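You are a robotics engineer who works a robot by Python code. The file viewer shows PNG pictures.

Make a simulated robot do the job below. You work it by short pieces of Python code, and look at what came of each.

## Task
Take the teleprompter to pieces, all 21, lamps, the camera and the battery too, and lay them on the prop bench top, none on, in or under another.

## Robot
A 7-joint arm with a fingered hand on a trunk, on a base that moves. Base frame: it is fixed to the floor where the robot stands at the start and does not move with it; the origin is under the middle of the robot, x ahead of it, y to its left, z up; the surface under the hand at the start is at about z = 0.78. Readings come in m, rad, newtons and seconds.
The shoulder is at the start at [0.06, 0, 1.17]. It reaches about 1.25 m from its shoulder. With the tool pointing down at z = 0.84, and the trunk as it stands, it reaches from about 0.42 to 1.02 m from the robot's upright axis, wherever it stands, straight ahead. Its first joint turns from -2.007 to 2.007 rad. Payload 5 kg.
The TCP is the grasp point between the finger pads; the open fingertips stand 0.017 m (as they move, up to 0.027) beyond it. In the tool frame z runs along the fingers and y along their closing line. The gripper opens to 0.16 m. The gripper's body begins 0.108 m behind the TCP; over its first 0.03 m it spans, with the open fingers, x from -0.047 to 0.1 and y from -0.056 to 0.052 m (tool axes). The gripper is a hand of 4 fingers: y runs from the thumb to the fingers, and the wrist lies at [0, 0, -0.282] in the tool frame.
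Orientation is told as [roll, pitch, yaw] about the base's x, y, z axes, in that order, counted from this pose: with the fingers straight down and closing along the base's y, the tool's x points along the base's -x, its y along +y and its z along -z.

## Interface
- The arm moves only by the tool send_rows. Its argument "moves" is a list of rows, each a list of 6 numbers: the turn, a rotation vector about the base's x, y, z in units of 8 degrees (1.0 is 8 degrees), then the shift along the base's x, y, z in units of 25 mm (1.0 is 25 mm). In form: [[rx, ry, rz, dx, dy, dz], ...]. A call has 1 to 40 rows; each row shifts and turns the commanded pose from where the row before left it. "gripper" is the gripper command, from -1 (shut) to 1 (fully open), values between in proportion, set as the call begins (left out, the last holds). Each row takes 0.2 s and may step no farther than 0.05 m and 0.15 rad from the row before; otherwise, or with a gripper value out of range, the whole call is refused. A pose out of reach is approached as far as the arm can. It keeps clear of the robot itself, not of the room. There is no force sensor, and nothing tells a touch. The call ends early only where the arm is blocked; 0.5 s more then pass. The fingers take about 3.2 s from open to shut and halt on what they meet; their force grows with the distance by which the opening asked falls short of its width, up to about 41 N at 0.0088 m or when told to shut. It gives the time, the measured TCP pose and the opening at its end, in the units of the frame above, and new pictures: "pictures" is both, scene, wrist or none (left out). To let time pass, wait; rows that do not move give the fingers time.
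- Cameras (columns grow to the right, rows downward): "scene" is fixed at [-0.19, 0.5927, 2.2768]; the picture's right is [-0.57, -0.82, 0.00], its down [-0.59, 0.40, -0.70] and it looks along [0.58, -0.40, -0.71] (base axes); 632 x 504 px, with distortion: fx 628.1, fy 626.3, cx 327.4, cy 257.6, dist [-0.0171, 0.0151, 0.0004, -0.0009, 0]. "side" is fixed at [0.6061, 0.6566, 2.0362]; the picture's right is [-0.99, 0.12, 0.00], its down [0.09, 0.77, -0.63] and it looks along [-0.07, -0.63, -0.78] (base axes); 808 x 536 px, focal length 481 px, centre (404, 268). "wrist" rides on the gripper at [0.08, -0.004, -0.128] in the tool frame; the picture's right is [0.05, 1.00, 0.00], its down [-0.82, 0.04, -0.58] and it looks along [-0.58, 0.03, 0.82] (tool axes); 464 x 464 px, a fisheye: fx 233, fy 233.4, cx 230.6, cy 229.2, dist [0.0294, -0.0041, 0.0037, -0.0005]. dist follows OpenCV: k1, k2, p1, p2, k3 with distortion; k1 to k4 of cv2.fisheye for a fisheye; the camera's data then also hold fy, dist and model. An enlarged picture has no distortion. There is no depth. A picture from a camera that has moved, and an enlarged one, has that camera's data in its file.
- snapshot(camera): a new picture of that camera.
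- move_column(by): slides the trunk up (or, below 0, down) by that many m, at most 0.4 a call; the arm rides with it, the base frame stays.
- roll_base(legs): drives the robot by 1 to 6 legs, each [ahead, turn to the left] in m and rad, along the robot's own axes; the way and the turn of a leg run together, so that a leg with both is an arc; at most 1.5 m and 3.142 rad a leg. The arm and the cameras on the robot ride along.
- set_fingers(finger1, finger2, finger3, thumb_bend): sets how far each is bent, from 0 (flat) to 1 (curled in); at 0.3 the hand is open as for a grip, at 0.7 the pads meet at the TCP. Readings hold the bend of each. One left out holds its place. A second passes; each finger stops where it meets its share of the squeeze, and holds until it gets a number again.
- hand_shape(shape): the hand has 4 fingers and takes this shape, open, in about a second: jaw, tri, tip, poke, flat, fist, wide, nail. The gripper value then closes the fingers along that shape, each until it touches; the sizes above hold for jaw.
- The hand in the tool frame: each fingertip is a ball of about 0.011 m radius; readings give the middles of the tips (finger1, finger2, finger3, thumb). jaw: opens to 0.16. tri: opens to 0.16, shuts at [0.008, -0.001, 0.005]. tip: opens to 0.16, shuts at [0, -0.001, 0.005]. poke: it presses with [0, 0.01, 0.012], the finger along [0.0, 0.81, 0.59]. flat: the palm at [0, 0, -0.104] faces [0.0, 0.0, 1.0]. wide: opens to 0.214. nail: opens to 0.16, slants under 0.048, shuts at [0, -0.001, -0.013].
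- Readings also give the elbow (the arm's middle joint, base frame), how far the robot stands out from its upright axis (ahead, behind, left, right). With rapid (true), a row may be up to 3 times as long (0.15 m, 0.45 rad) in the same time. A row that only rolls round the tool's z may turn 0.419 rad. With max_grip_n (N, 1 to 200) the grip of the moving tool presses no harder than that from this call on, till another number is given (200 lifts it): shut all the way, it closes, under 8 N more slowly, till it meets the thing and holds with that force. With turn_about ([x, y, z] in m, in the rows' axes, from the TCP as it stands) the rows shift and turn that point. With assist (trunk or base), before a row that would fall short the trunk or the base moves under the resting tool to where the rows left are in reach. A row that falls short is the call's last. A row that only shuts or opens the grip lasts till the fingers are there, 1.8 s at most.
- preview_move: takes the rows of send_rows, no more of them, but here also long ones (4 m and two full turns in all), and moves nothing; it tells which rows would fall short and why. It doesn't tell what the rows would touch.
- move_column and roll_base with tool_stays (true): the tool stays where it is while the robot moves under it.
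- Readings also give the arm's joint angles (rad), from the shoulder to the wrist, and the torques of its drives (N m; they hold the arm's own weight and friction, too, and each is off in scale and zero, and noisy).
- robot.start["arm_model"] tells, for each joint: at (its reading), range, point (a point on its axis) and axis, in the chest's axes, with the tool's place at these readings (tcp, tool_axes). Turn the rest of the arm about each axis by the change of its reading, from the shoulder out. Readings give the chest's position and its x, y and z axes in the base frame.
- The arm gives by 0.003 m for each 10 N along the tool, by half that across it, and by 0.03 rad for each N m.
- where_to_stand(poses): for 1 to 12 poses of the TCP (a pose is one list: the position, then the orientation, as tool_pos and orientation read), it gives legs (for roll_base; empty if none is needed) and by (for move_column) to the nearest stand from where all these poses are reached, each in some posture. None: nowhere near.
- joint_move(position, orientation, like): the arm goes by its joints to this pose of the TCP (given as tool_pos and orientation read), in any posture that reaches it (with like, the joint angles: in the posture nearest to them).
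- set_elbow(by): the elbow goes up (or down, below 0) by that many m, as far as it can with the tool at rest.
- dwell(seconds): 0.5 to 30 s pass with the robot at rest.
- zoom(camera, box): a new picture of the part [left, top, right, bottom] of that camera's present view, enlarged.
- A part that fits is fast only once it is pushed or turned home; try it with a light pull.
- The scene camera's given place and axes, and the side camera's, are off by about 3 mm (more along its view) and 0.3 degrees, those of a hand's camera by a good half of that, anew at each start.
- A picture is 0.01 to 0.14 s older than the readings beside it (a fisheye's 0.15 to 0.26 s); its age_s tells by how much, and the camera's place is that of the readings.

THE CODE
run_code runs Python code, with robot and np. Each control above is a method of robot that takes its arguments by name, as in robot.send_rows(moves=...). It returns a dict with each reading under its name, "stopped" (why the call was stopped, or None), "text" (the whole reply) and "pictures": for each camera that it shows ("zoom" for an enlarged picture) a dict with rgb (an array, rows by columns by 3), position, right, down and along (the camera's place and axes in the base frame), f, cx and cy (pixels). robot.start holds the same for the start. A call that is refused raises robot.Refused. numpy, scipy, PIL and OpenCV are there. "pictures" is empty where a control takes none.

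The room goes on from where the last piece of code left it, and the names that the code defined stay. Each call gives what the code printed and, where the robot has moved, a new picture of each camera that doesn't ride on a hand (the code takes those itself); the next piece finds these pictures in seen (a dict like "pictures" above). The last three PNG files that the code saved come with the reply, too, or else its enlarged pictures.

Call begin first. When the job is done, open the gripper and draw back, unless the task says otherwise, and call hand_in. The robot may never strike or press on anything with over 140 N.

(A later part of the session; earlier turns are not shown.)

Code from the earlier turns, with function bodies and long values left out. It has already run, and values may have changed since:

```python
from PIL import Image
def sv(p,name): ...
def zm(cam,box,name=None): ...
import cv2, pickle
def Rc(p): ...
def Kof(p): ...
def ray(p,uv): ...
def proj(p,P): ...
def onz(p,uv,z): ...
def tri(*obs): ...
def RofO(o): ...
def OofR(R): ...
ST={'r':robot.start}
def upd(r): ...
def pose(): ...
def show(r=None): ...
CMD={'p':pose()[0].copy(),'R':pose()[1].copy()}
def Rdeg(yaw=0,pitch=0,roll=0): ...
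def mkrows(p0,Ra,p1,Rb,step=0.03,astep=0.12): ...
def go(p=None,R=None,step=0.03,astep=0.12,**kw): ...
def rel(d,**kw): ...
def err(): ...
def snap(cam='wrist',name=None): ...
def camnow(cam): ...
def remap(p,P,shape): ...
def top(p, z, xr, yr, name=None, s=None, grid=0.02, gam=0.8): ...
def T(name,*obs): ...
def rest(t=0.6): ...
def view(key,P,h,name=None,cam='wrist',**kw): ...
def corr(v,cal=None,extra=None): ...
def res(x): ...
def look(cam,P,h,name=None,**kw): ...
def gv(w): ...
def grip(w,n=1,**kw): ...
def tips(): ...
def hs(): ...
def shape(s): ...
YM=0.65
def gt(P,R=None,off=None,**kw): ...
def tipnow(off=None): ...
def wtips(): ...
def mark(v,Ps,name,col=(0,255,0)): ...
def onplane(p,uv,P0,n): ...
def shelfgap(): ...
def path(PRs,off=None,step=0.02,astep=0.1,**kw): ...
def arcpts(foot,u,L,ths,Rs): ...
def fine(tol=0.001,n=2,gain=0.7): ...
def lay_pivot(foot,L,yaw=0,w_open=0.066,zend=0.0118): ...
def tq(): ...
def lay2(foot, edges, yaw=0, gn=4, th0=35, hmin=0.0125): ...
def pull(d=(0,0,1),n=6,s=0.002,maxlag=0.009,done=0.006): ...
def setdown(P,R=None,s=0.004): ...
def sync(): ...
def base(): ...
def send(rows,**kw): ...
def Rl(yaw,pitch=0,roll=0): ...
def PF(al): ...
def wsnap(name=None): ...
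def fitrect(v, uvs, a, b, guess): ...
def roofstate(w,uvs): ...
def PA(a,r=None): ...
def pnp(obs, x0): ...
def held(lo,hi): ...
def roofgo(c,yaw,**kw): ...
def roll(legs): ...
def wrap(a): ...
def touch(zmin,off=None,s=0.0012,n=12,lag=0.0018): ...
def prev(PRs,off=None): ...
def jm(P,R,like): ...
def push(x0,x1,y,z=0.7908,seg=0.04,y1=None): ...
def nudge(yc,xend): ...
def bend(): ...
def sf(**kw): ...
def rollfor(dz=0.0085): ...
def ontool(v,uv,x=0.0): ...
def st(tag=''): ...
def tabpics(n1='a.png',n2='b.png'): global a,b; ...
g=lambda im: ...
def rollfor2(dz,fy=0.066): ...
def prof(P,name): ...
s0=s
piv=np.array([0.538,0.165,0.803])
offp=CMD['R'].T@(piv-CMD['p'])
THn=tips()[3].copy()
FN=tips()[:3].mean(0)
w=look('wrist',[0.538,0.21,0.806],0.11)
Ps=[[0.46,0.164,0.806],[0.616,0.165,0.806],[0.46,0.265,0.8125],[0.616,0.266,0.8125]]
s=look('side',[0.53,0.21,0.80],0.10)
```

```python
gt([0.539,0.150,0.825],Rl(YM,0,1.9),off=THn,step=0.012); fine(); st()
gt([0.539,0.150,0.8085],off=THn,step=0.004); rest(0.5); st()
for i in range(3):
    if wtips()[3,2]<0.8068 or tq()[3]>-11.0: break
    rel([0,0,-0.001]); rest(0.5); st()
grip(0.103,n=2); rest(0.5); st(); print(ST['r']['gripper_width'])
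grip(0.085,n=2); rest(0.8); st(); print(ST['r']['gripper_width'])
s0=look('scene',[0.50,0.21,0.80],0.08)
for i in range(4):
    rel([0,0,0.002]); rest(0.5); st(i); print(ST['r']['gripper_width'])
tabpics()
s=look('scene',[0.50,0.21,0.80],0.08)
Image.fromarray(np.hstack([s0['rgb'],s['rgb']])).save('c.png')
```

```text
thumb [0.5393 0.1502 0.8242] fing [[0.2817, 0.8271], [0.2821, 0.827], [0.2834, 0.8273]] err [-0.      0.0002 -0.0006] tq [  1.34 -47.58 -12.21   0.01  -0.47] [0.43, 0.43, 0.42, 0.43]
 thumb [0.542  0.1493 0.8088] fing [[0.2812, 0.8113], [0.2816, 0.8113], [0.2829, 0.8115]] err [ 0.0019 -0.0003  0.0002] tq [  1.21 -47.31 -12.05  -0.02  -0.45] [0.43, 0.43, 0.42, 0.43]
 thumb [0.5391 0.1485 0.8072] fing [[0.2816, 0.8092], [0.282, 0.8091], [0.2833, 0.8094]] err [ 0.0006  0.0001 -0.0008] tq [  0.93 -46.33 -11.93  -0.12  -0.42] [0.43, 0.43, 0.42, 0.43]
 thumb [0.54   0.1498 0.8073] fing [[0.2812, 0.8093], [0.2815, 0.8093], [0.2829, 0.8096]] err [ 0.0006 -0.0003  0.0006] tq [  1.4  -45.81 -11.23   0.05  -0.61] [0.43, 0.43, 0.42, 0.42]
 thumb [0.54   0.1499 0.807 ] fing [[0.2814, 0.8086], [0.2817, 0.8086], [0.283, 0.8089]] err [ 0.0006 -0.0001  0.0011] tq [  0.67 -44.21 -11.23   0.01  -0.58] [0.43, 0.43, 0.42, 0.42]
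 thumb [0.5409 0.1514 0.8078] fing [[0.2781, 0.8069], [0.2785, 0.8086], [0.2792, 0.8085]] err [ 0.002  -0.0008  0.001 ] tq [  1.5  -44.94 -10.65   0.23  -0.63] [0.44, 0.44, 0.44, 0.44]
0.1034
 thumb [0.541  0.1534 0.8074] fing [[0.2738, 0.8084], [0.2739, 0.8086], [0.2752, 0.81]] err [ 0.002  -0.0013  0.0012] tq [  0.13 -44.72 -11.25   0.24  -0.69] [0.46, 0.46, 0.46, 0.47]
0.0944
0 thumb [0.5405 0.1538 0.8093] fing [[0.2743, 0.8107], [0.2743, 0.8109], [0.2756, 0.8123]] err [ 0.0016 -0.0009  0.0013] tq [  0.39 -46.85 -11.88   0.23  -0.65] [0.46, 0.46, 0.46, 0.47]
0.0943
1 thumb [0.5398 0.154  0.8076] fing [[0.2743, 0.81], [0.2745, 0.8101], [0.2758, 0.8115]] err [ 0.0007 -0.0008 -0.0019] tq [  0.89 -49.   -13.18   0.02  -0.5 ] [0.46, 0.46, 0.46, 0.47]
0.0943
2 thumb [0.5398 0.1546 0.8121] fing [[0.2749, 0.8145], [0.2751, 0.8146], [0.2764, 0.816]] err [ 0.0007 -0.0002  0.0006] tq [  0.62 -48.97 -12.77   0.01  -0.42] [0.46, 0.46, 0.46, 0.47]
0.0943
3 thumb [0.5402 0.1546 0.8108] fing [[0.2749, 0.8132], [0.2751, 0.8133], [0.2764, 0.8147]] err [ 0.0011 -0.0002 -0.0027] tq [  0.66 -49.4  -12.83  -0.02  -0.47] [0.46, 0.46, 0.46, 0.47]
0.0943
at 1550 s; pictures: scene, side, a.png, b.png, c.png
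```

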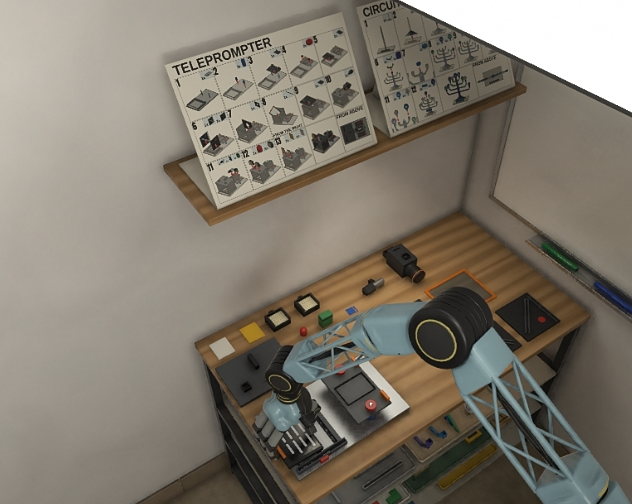

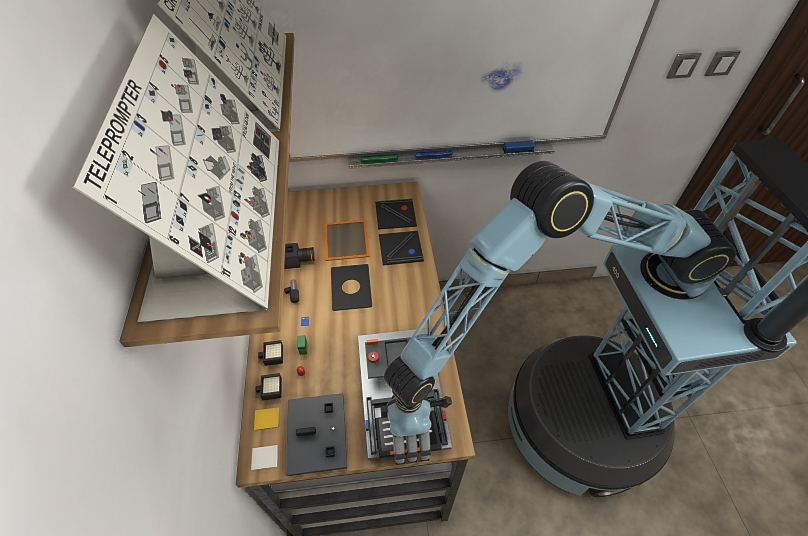

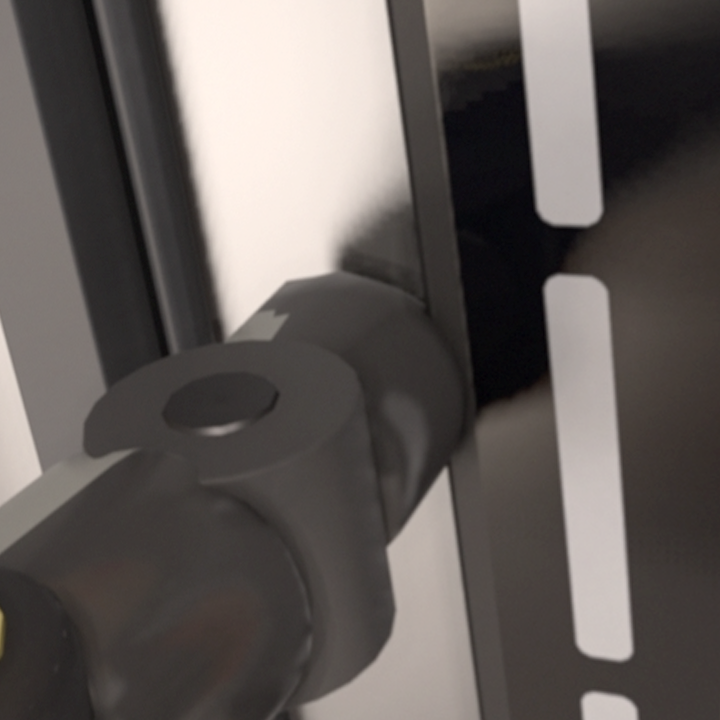

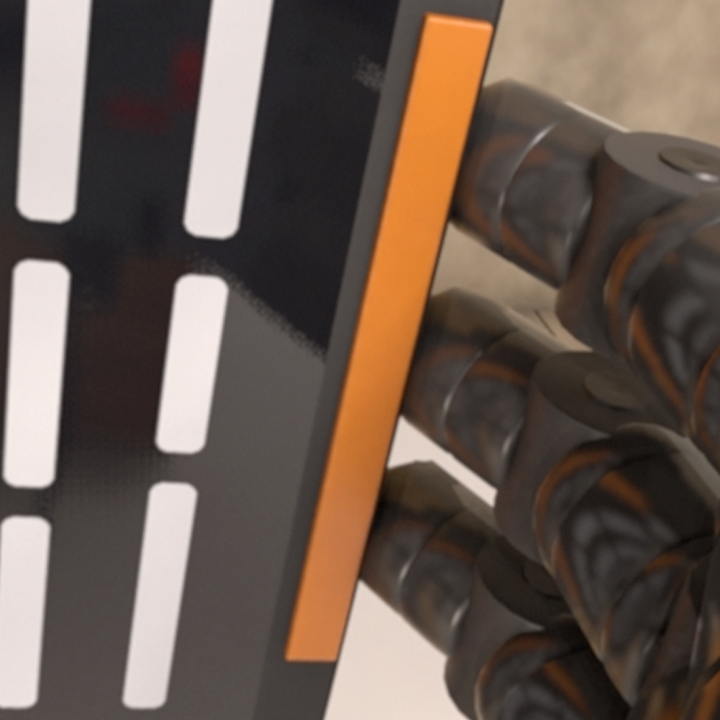

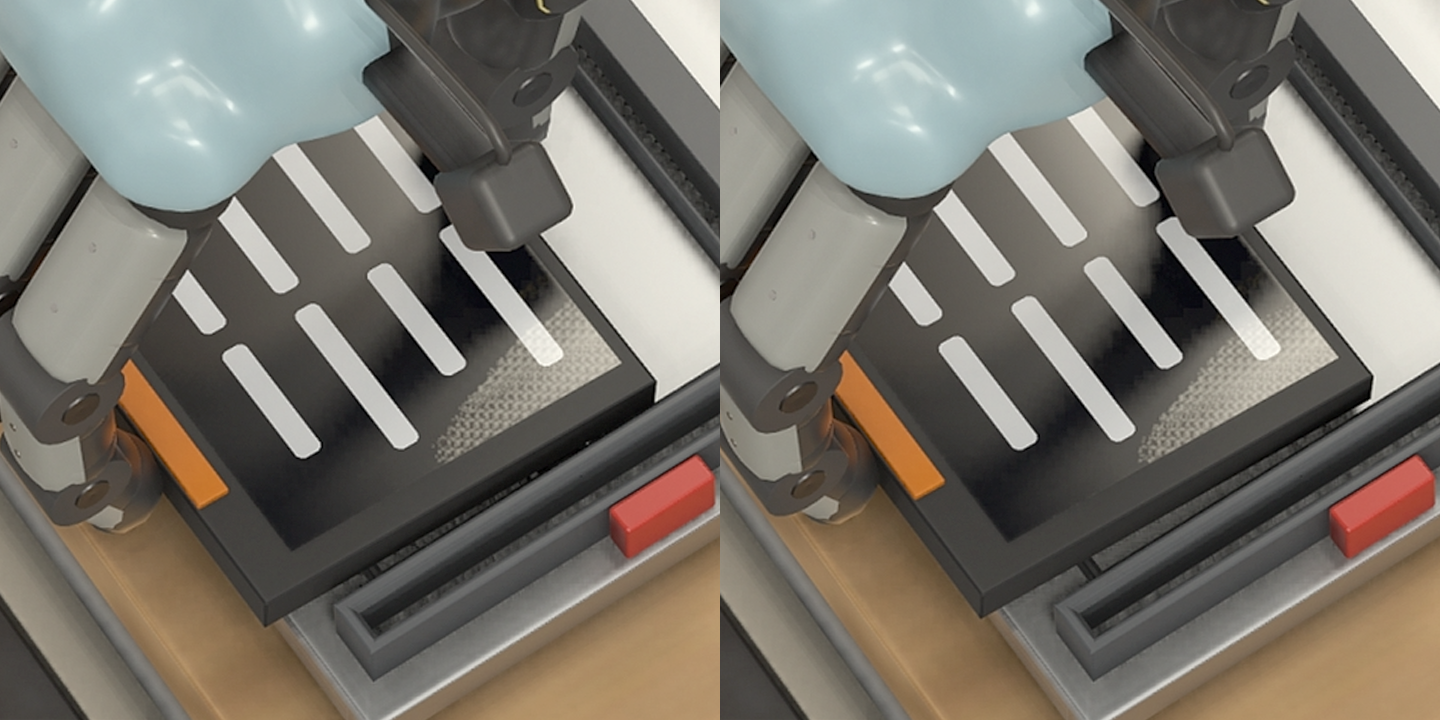

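```python
rel([0,0,0.016],step=0.003); rest(0.5); st(); print(ST['r']['gripper_width'])
def toolview(yz,h=0.04):
    p,R=pose(); return look('wrist',p+R@np.array([0,yz[0],yz[1]]),h)
t1=toolview((-0.05,0.004)); rest(3.0); t2=toolview((-0.05,0.004)); print(ST['r']['gripper_width'])
Image.fromarray(np.hstack([t1['rgb'],t2['rgb']])).save('a.png')
print(cv2.phaseCorrelate(g(t1['rgb'])[:,420:].copy(),g(t2['rgb'])[:,420:].copy()))
s=look('scene',[0.52,0.21,0.82],0.10,'c.png')
```

```text
thumb [0.5411 0.1539 0.8303] fing [[0.2742, 0.8327], [0.2744, 0.8328], [0.2757, 0.8342]] err [ 0.002  -0.0009  0.0008] tq [  0.78 -48.56 -13.36   0.    -0.36] [0.46, 0.46, 0.46, 0.47]
0.0943
0.0943
((-0.01372680045898278, -0.09871843355404053), 1.0048314988171614)
at 1555 s; pictures: scene, side, a.png, c.png
```

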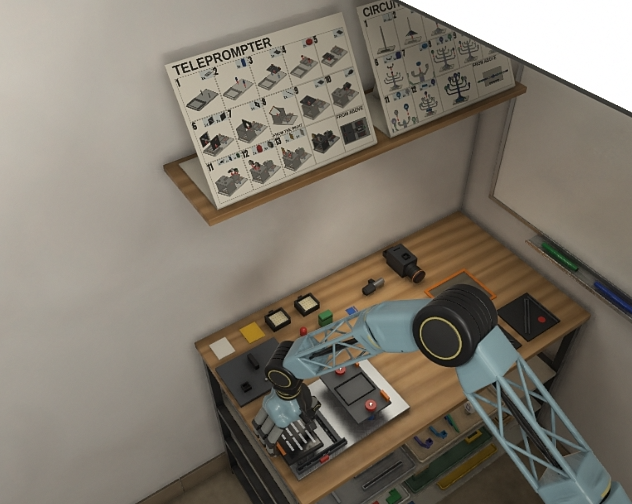

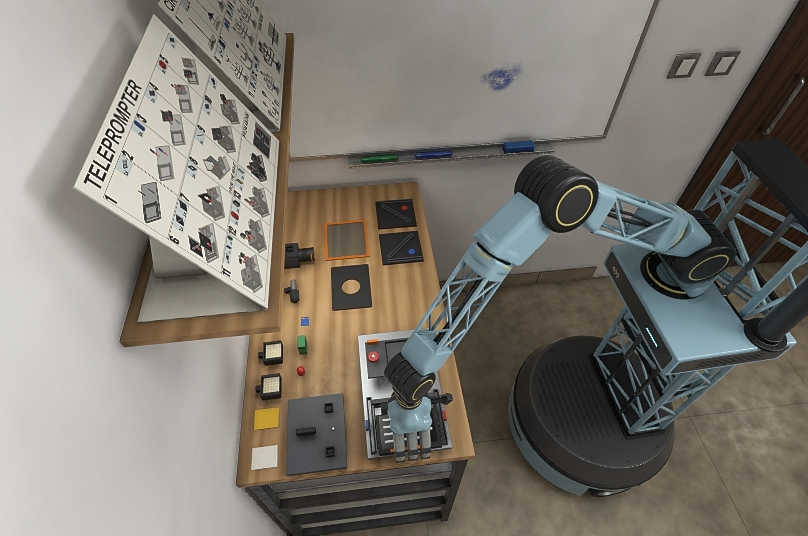

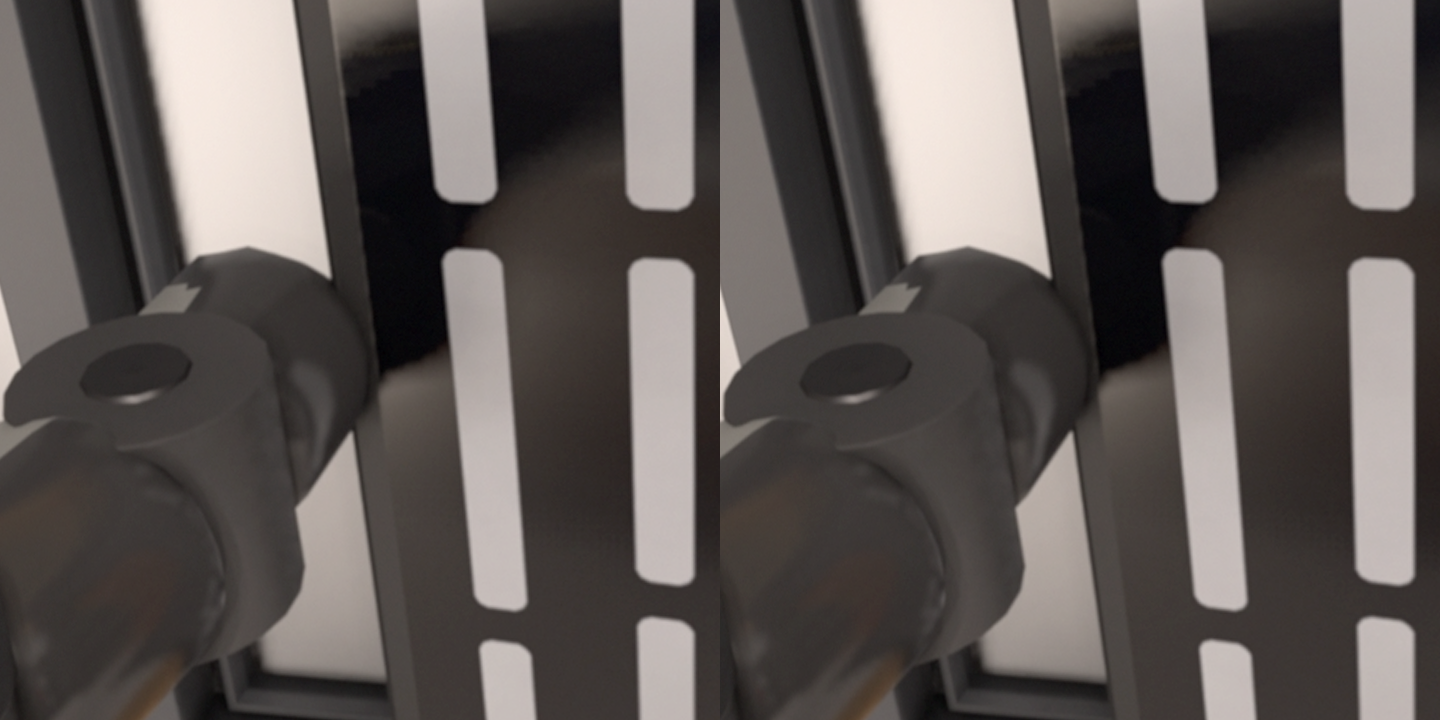

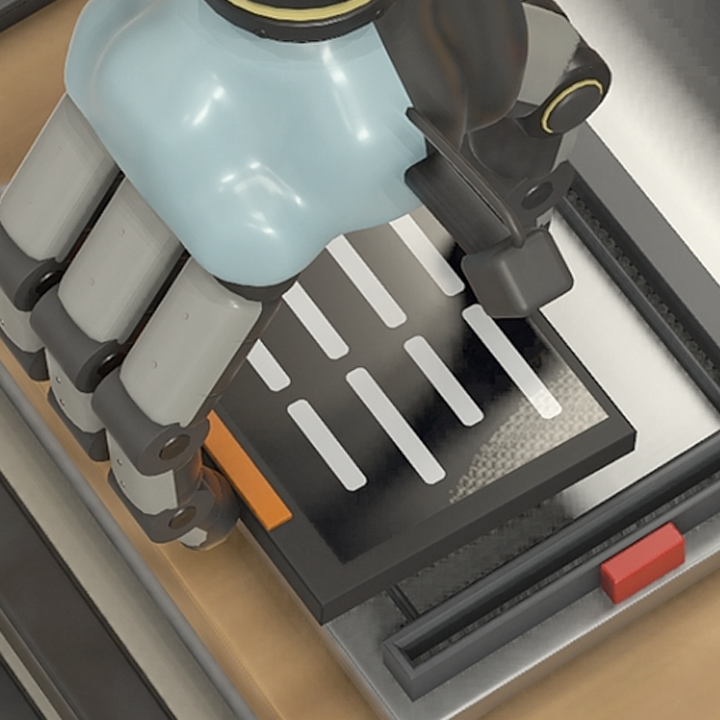

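```python
THn=tips()[3].copy()
gt([0.54,0.150,0.887],off=THn,step=0.008); held(0.09,0.1)
path([([0.52,-0.18,0.887],Rl(0,0,1.0)),([0.487,-0.30,0.885],Rl(0,0,0))],off=THn,step=0.012); held(0.09,0.1)
gt([0.487,-0.30,0.815],Rl(0,0,-0.3),off=THn,step=0.008); fine(); st(); held(0.09,0.1)
gt([0.487,-0.30,0.797],off=THn,step=0.003); rest(0.5); st()
for i in range(5):
    rel([0,0,-0.001]); rest(0.5); st()
    if wtips()[3,2]<0.7932 and err()[0][2]>0.0003: break
v=look('side',[0.487,-0.24,0.79],0.14,'a.png'); v2=look('scene',[0.487,-0.24,0.79],0.14,'b.png')
```

```text
Traceback (most recent call last):
  File "code166", line 3, in <module>
    path([([0.52,-0.18,0.887],Rl(0,0,1.0)),([0.487,-0.30,0.885],Rl(0,0,0))],off=THn,step=0.012); held(0.09,0.1)
                                                                                                 ~~~~^^^^^^^^^^
  File "code55", line 4, in held
    if not lo<w_<hi: raise RuntimeError('grip lost? %.4f'%w_)
                     ^^^^^^^^^^^^^^^^^^^^^^^^^^^^^^^^^^^^^^^^
RuntimeError: grip lost? 0.0840
at 1565 s; pictures: scene, side
```

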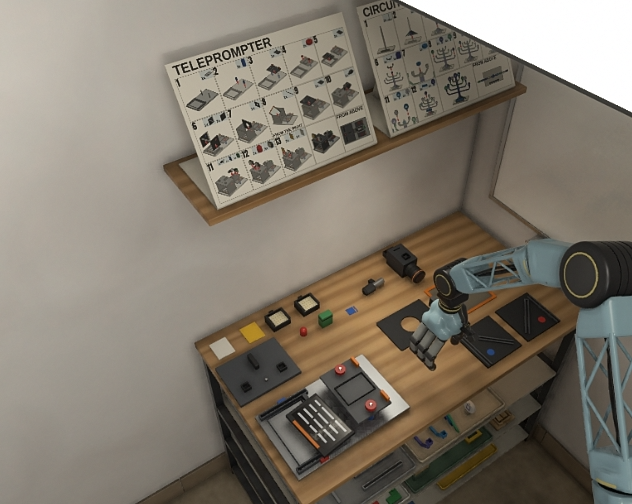

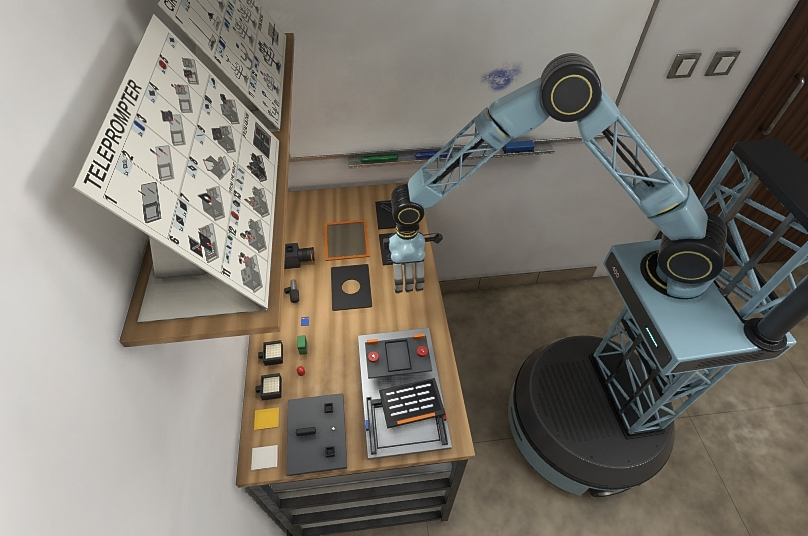

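```python
rest(0.6)
v=look('side',[0.52,0.12,0.81],0.13,'a.png'); v2=look('scene',[0.52,0.12,0.81],0.13,'b.png')
show()
```

```text
t 1565.8 pos [ 0.4892 -0.2385  0.8903] ori [ 0.5 -0.3 -0.1] w 0.084 stop None q [ 0.61  0.79  0.36  1.7  -0.38  0.72 -1.6 ]
at 1566 s; pictures: scene, side, a.png, b.png
```

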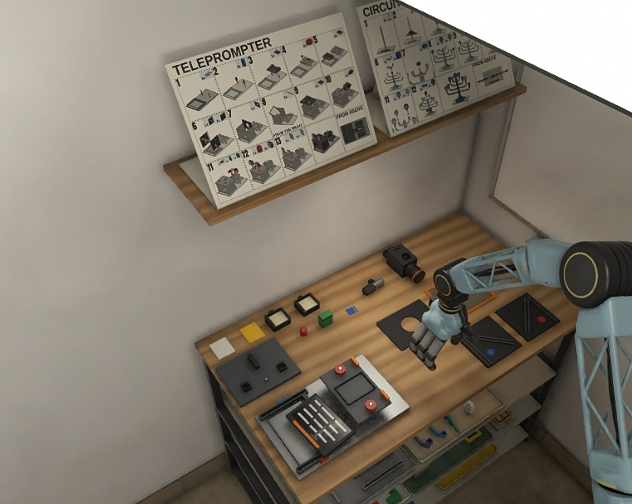

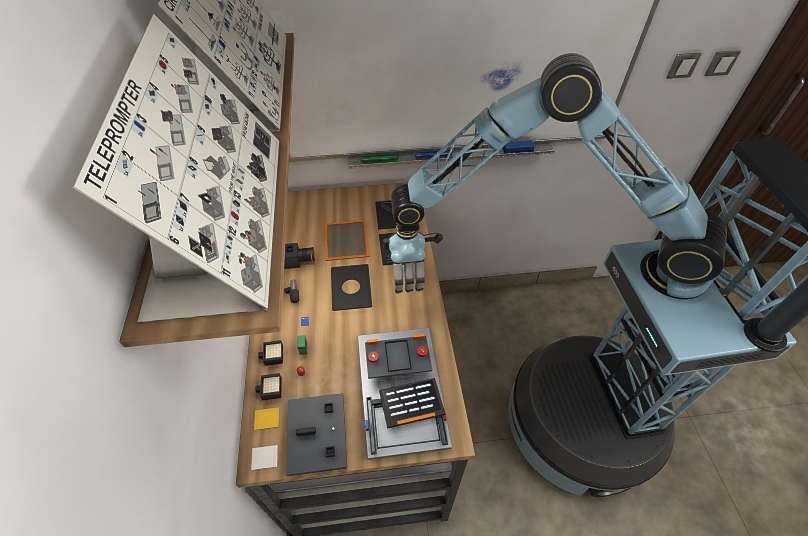

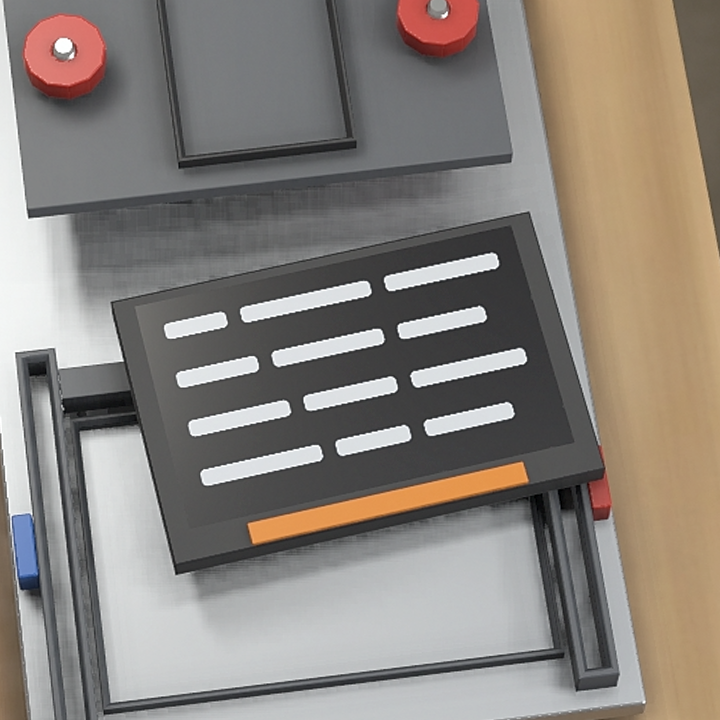

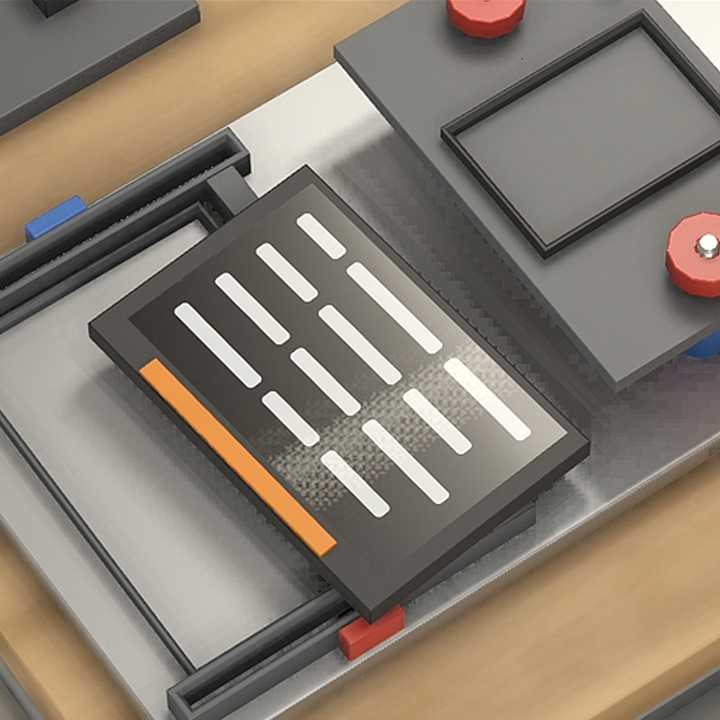

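```python
A=T('back +x',(v,(111,302)),(v2,(308,165))); B=T('back -x',(v,(528,212)),(v2,(589,438)))
Cc=T('front +x',(v,(175,564)),(v2,(89,322))); D=T('front -x',(v,(604,468)),(v2,(370,609)))
ctr=(A+B+Cc+D)/4; ux=(A-B+Cc-D); yawT=np.degrees(np.arctan2(ux[1],ux[0])); print(ctr,yawT,np.linalg.norm(A-B),np.linalg.norm(A-Cc))
grip(0.114,n=2,max_grip_n=40)
path([([0.49,-0.24,0.93],Rl(0)),([ctr[0],ctr[1],0.93],Rl(yawT))],step=0.025)
gt([ctr[0],ctr[1],0.86]); fine(); print(wtips())
w=look('wrist',ctr,0.11); mark(w,[A,B,Cc,D],'a.png')
```

```text
back +x [0.6017 0.0935 0.8172] [0.0003, 0.0003]
back -x [0.4475 0.0764 0.8199] [0.0003, 0.0003]
front +x [0.5894 0.1973 0.8195] [0.0004, 0.0004]
front -x [0.4351 0.1794 0.8199] [0.0004, 0.0004]
[0.5184 0.1367 0.8191] 6.479074942029018 0.15519237277556416 0.10458299341332469
[[0.4794 0.2001 0.8587]
 [0.5104 0.2045 0.8585]
 [0.5392 0.2076 0.8586]
 [0.5254 0.0685 0.8595]]
at 1575 s; pictures: scene, side, a.png
```

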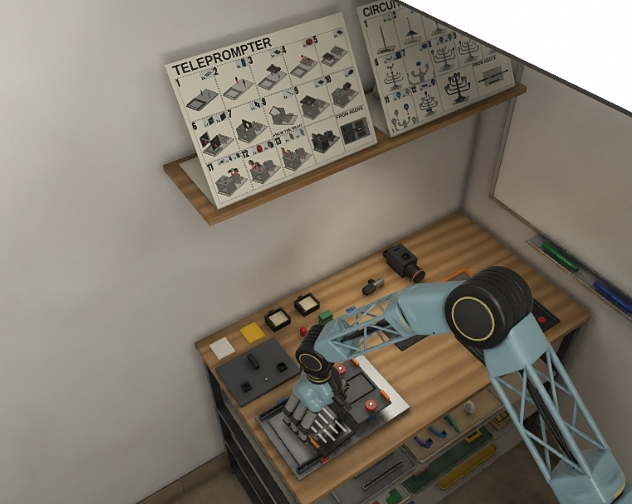

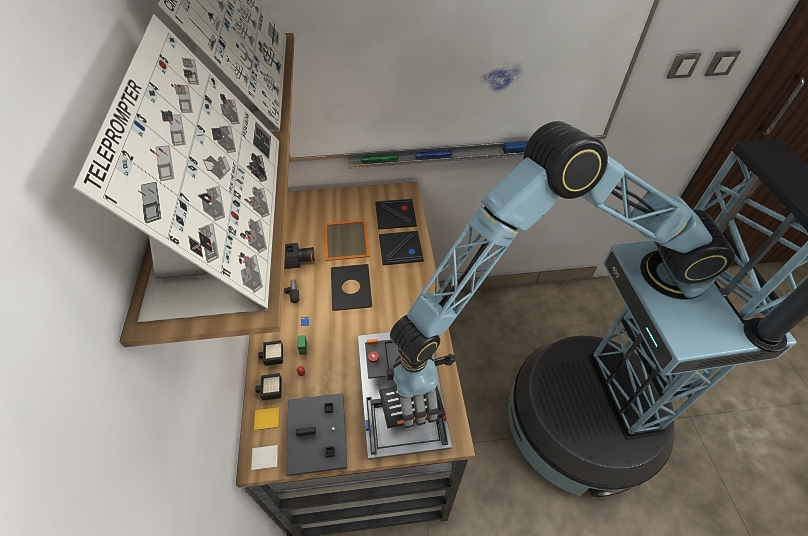

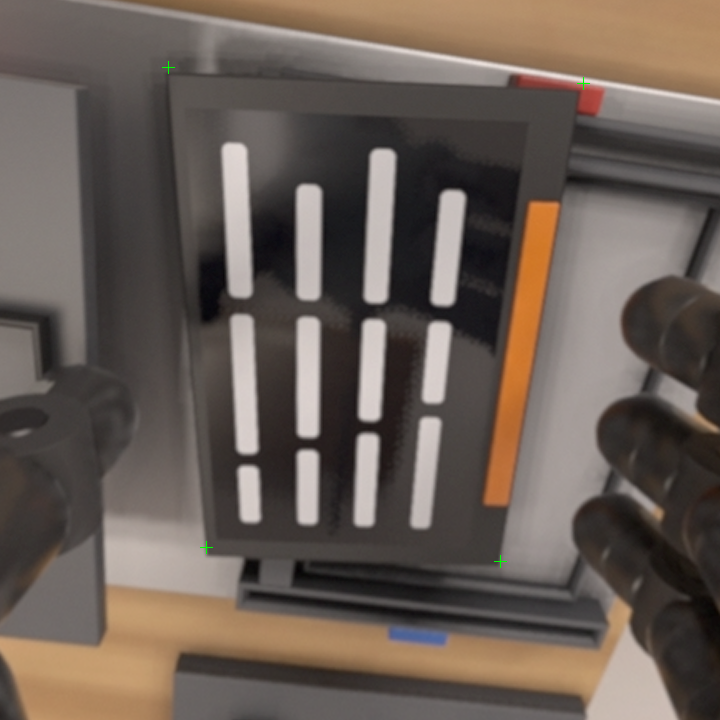

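```python
gt([0.50,0.08,0.93],step=0.02)
gt([0.473,0.0066,0.91],Rl(-90),step=0.02)
shape('tip'); grip(0.042,n=2,max_grip_n=25); rest(0.8); print(tips()); print(wtips())
w=look('wrist',[0.473,0.0066,0.85],0.05,'a.png')
v=look('side',[0.609,0.008,0.85],0.04,'b.png'); v2=look('scene',[0.609,0.008,0.84],0.045,'c.png')
```

```text
[[ 0.0309  0.1195 -0.0098]
 [ 0.      0.0313  0.0059]
 [-0.0301  0.1251 -0.0154]
 [ 0.0002 -0.0332  0.0038]]
[[ 0.5944  0.0393  0.9247]
 [ 0.5062  0.0082  0.9094]
 [ 0.6001 -0.0216  0.9304]
 [ 0.4417  0.0083  0.9117]]
at 1584 s; pictures: scene, side, a.png, b.png, c.png
```

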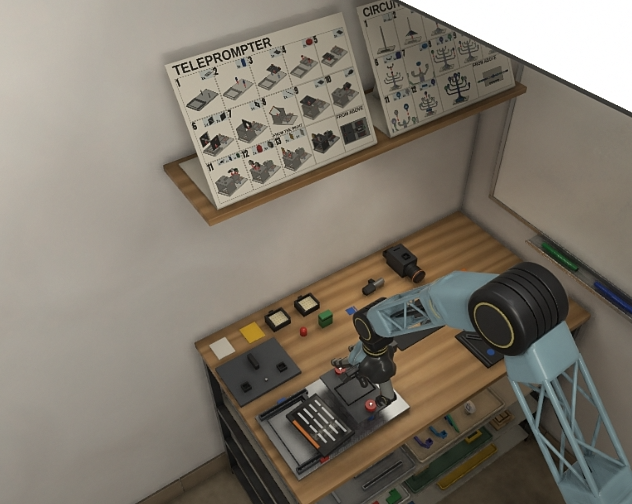

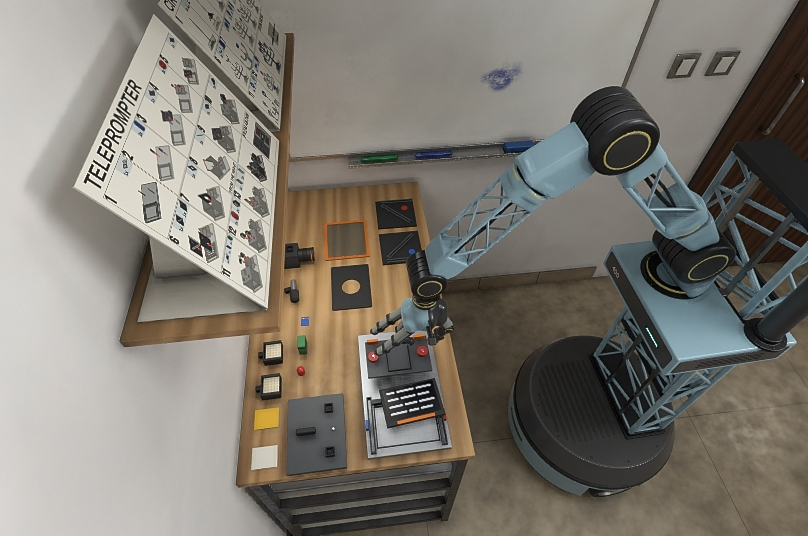

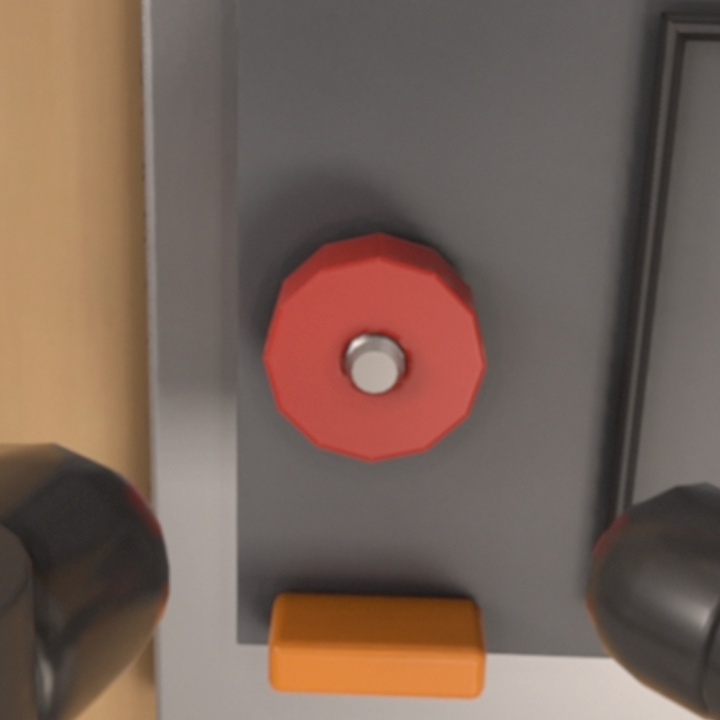

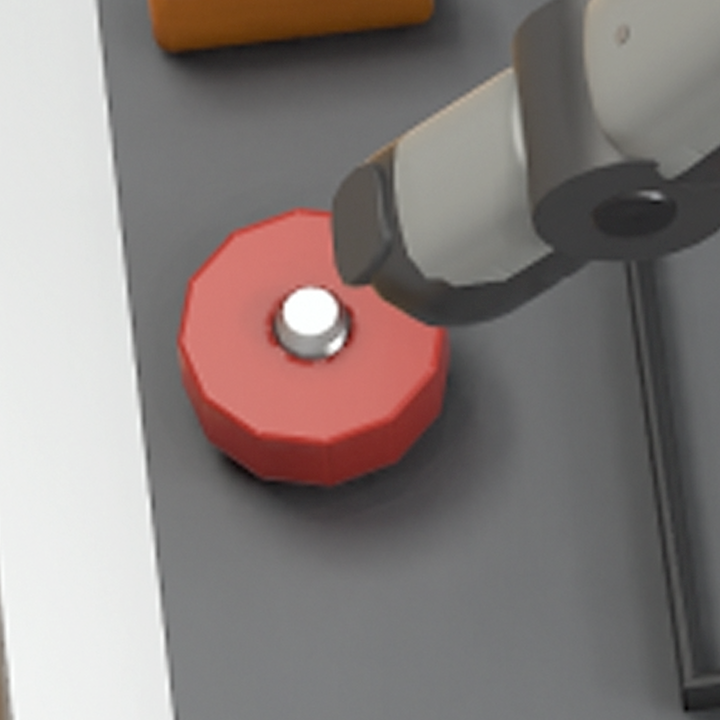

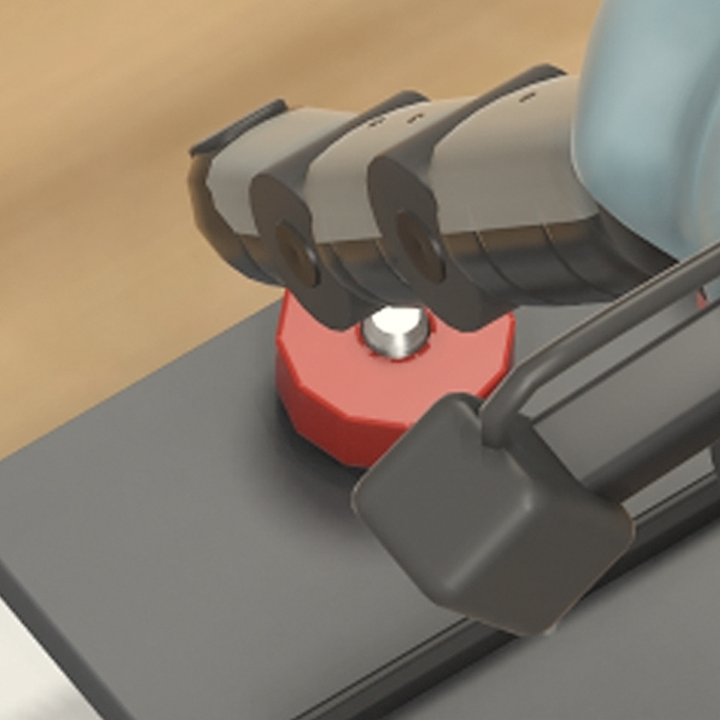

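```python
N1=onz(w,(375,359),0.8515); print(N1, onz(w,(264,355),0.8515),onz(w,(486,365),0.8515),onz(w,(238,350),0.8395))
N1=np.array([0.4738,0.0066,0.8515]) if np.linalg.norm(N1[:2]-[0.473,0.0066])>0.004 else (N1+np.array([0.473,0.0066,0.8515]))/2
grip(0.039,n=2); rest(0.5)
PO=(tips()[1]+tips()[3])/2; PO[1]=0.0; print(PO)
gt([N1[0],N1[1],0.875],Rl(-75,0,3),off=PO,step=0.015); fine(); print(wtips())
gt([N1[0],N1[1],0.855],off=PO,step=0.004); rest(0.5); print(wtips()[[1,3]],tq()[[1,3]])
for i in range(5):
    rel([0,0,-0.001]); rest(0.5); print(wtips()[[1,3]].round(4).tolist(),err()[0],tq()[[1,3]])
    if wtips()[1,2]<0.8522: break
w=look('wrist',N1,0.04,'a.png'); v2=look('scene',N1,0.04,'b.png')
```

```text
[0.4727 0.0071 0.8515] [0.4576 0.0069 0.8515] [0.4879 0.007  0.8515] [0.453  0.0025 0.8395]
[-0.0001  0.      0.0053]
[[ 0.5847  0.0689  0.9022]
 [ 0.5021  0.0143  0.8771]
 [ 0.5994  0.01    0.9025]
 [ 0.4421 -0.001   0.8756]]
[[ 0.5014  0.0141  0.8561]
 [ 0.4414 -0.0012  0.8546]] [-41.2  -11.15]
[[0.5015, 0.0145, 0.8543], [0.4415, -0.0008, 0.8528]] [-0.0005  0.0003 -0.0004] [-40.88 -11.56]
[[0.5014, 0.0148, 0.8537], [0.4415, -0.0007, 0.8522]] [-0.0005  0.0005  0.    ] [-40.23 -10.82]
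[[0.5027, 0.0138, 0.8547], [0.4435, -0.0013, 0.8529]] [ 0.0015 -0.0001  0.0018] [-39.37 -10.74]
[[0.5025, 0.0141, 0.8529], [0.4433, -0.001, 0.8511]] [0.0013 0.0002 0.001 ] [-38.85 -10.6 ]
[[0.5005, 0.0148, 0.8531], [0.4429, -0.0008, 0.8508]] [0.0009 0.0004 0.0017] [-38.11 -10.28]
at 1596 s; pictures: scene, side, a.png, b.png
```

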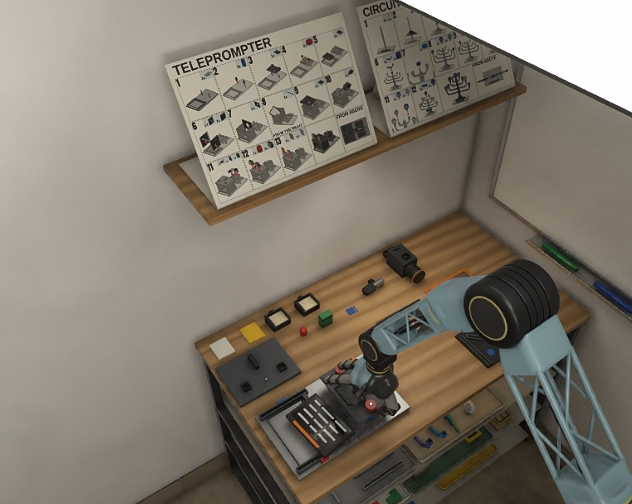

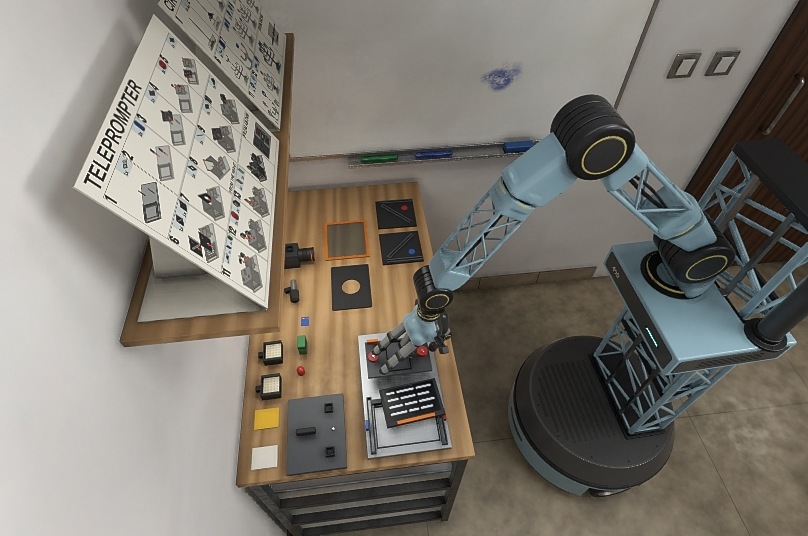

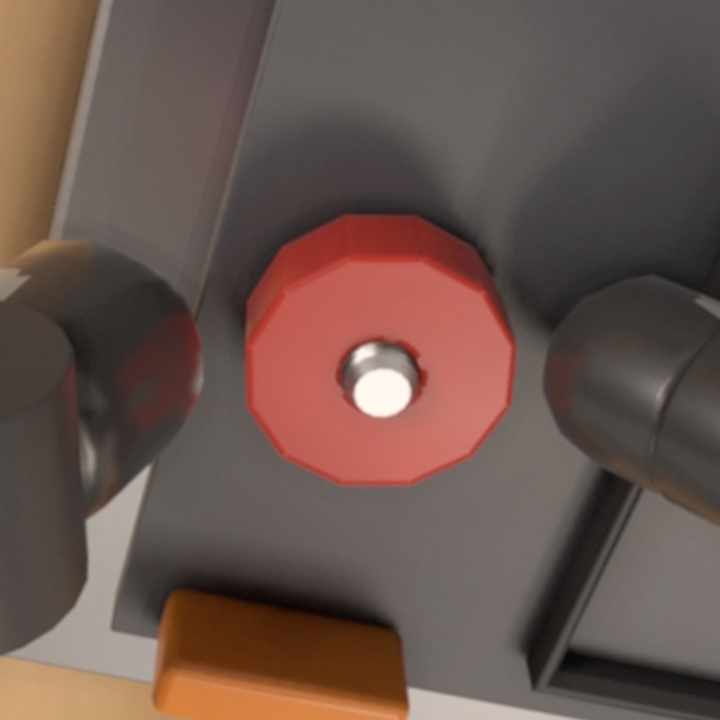

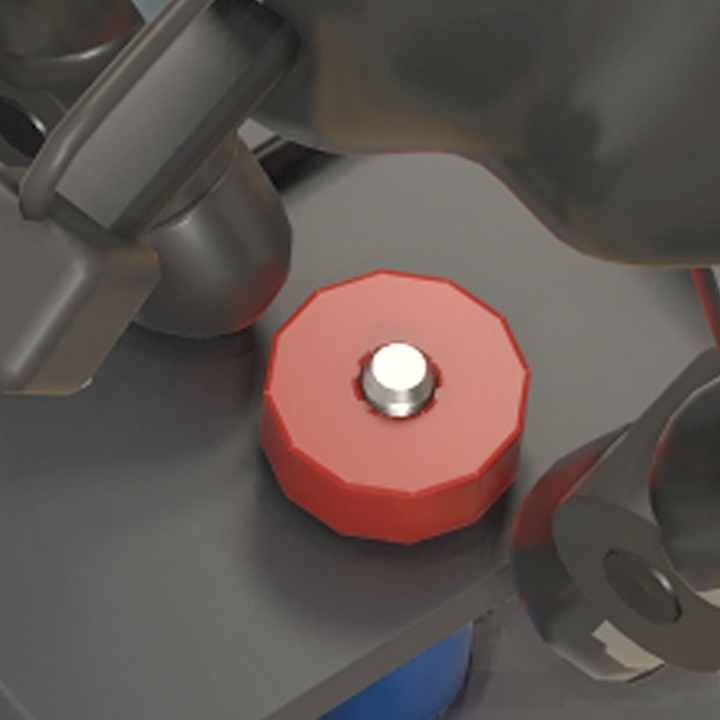

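```python
rel([0,0,0.001]); rest(0.5)
grip(0.031,n=2,max_grip_n=28); rest(0.5); print(ST['r']['gripper_width'],wtips()[[1,3]].round(4).tolist(),err()[0],tq()[[1,3]])
rel([0,0,-0.0007]); rest(0.5)
send([[0]*6]*2,gripper=gv(0.015)); rest(0.8); print(ST['r']['gripper_width'],wtips()[[1,3]].round(4).tolist(),err()[0],tq()[[1,3]])
s0=look('scene',N1,0.04)
mv=pull(n=6,s=0.0015,done=0.004)
w=look('wrist',N1,0.04,'a.png'); s=look('scene',N1,0.04)
Image.fromarray(np.hstack([s0['rgb'],s['rgb']])).save('c.png')
```

```text
0.0315 [[0.4966, 0.0136, 0.8525], [0.4456, -0.0005, 0.8532]] [-0.0002  0.0001  0.0013] [-38.87 -10.9 ]
0.0246 [[0.4943, 0.014, 0.8533], [0.4506, 0.0017, 0.8539]] [-0.0001  0.0006  0.0023] [-36.94 -10.17]
moved 0.0001 lag 0.0014 w 0.0246 [-39.04 -11.28]
moved 0.0001 lag 0.0029 w 0.0241 [-42.17 -12.21]
moved 0.0002 lag 0.0043 w 0.0241 [-44.82 -13.17]
moved -0.0008 lag 0.0068 w 0.0239 [-46.6  -15.23]
moved -0.0005 lag 0.0080 w 0.0238 [-48.18 -15.67]
moved 0.0000 lag 0.0090 w 0.0235 [-51.18 -16.63]
at 1607 s; pictures: scene, side, a.png, c.png
```

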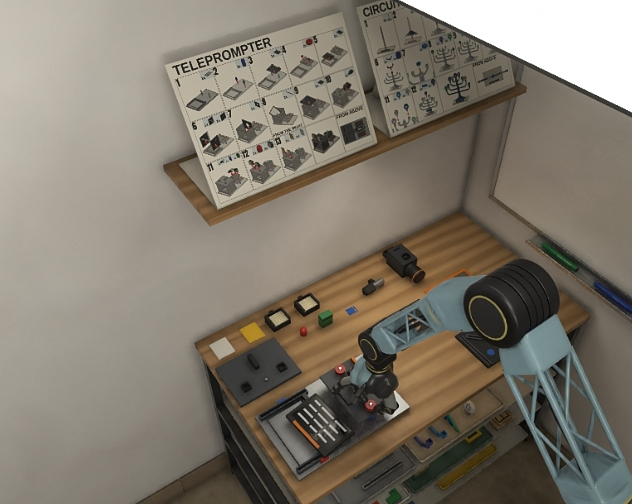

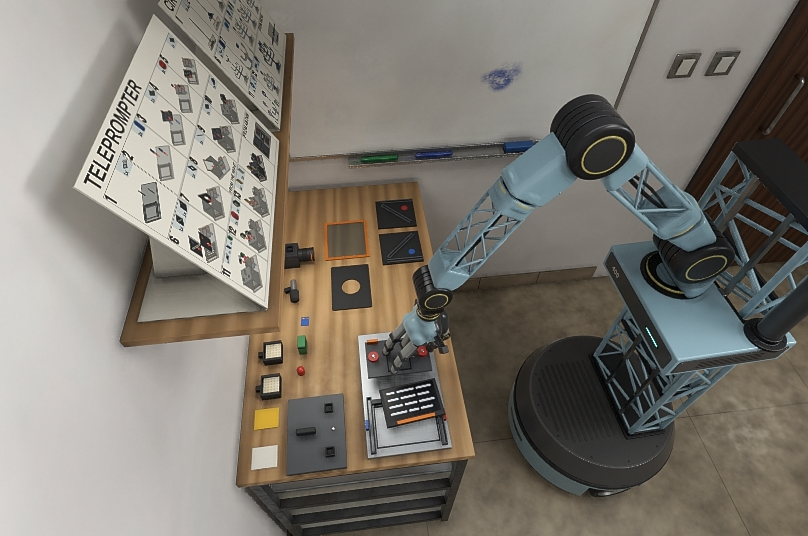

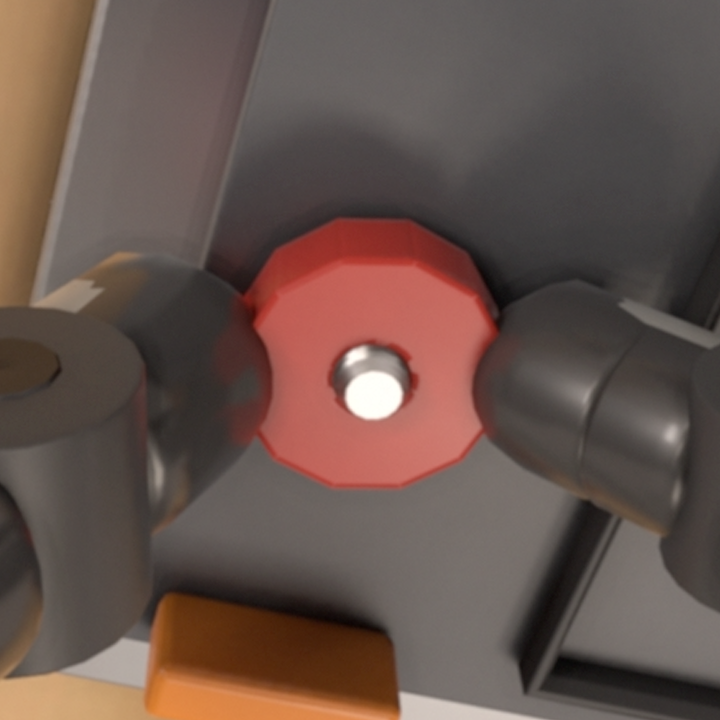

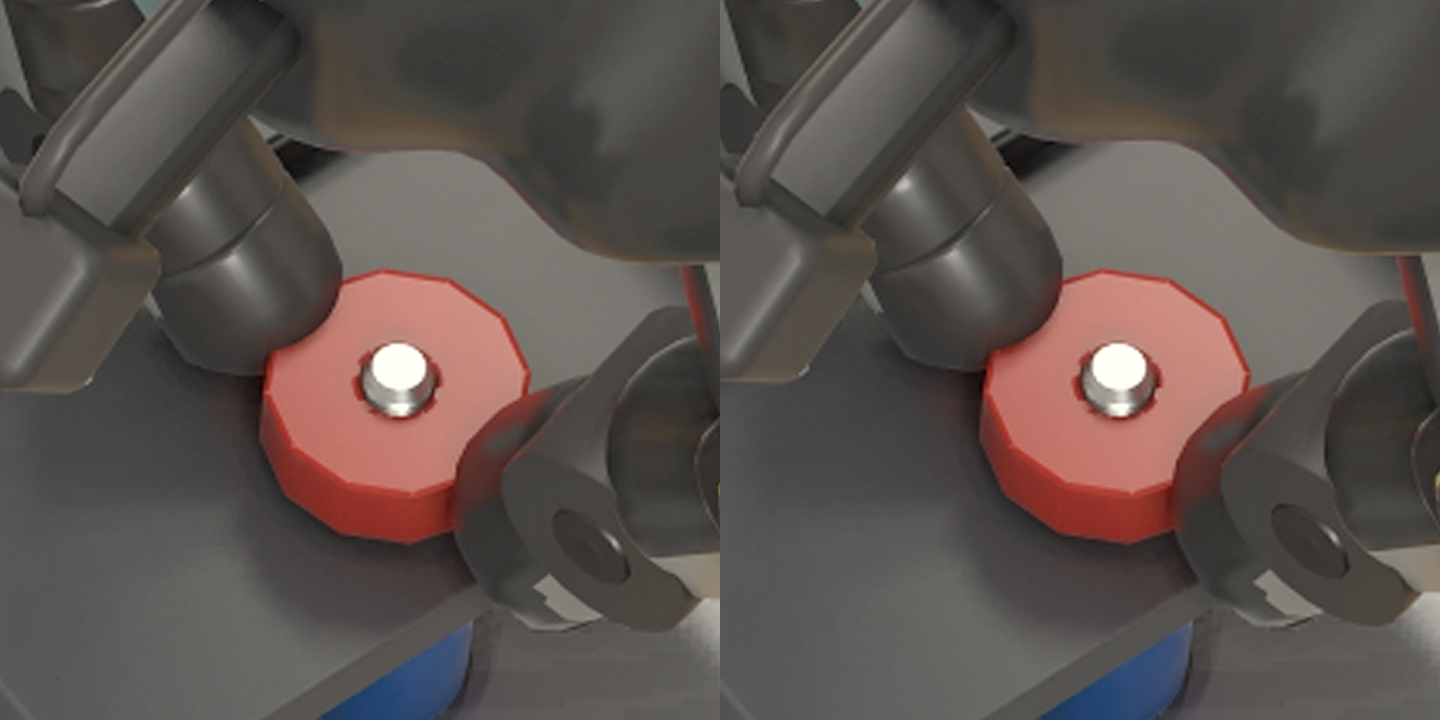

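```python
rel([0,0,-0.006],step=0.002); rest(0.5); print(ST['r']['gripper_width'],err(),tq())
sh=look('scene',[0.86,0.05,1.55],0.25)
o,d=ray(sh,(497,205)); P4=o+d*np.linalg.norm(np.array([0.86,0.05,1.55])-o)
a=look('scene',P4,0.05,'b.png')
w0=look('wrist',N1,0.04)
Pn=np.array([N1[0],N1[1],0.853]); offn=CMD['R'].T@(Pn-CMD['p'])
for yw in (-70,-65):
    gt(Pn,Rl(yw,0,3),off=offn,astep=0.03); rest(0.5); print(yw,ST['r']['gripper_width'],err(),tq())
w=look('wrist',N1,0.04,'a.png'); s=look('scene',N1,0.04)
Image.fromarray(np.hstack([s0['rgb'],s['rgb']])).save('c.png')
```

```text
0.0235 (array([ 0.0001, -0.0006, -0.0012]), array([-0.12,  0.23,  0.17])) [  2.32 -43.18  -1.17 -12.26  -0.25  -0.6    0.11]
-70 0.0237 (array([ 0.0014, -0.0006, -0.0009]), array([-0.2 ,  0.38, -0.36])) [  0.06 -43.09   0.7  -11.87  -0.18  -0.75  -0.09]
-65 0.0237 (array([ 0.0014, -0.0002, -0.0008]), array([ 0.03,  0.35, -0.55])) [  0.78 -43.39   0.78 -13.82  -0.32  -1.23  -0.17]
at 1611 s; pictures: scene, side, b.png, a.png, c.png
```

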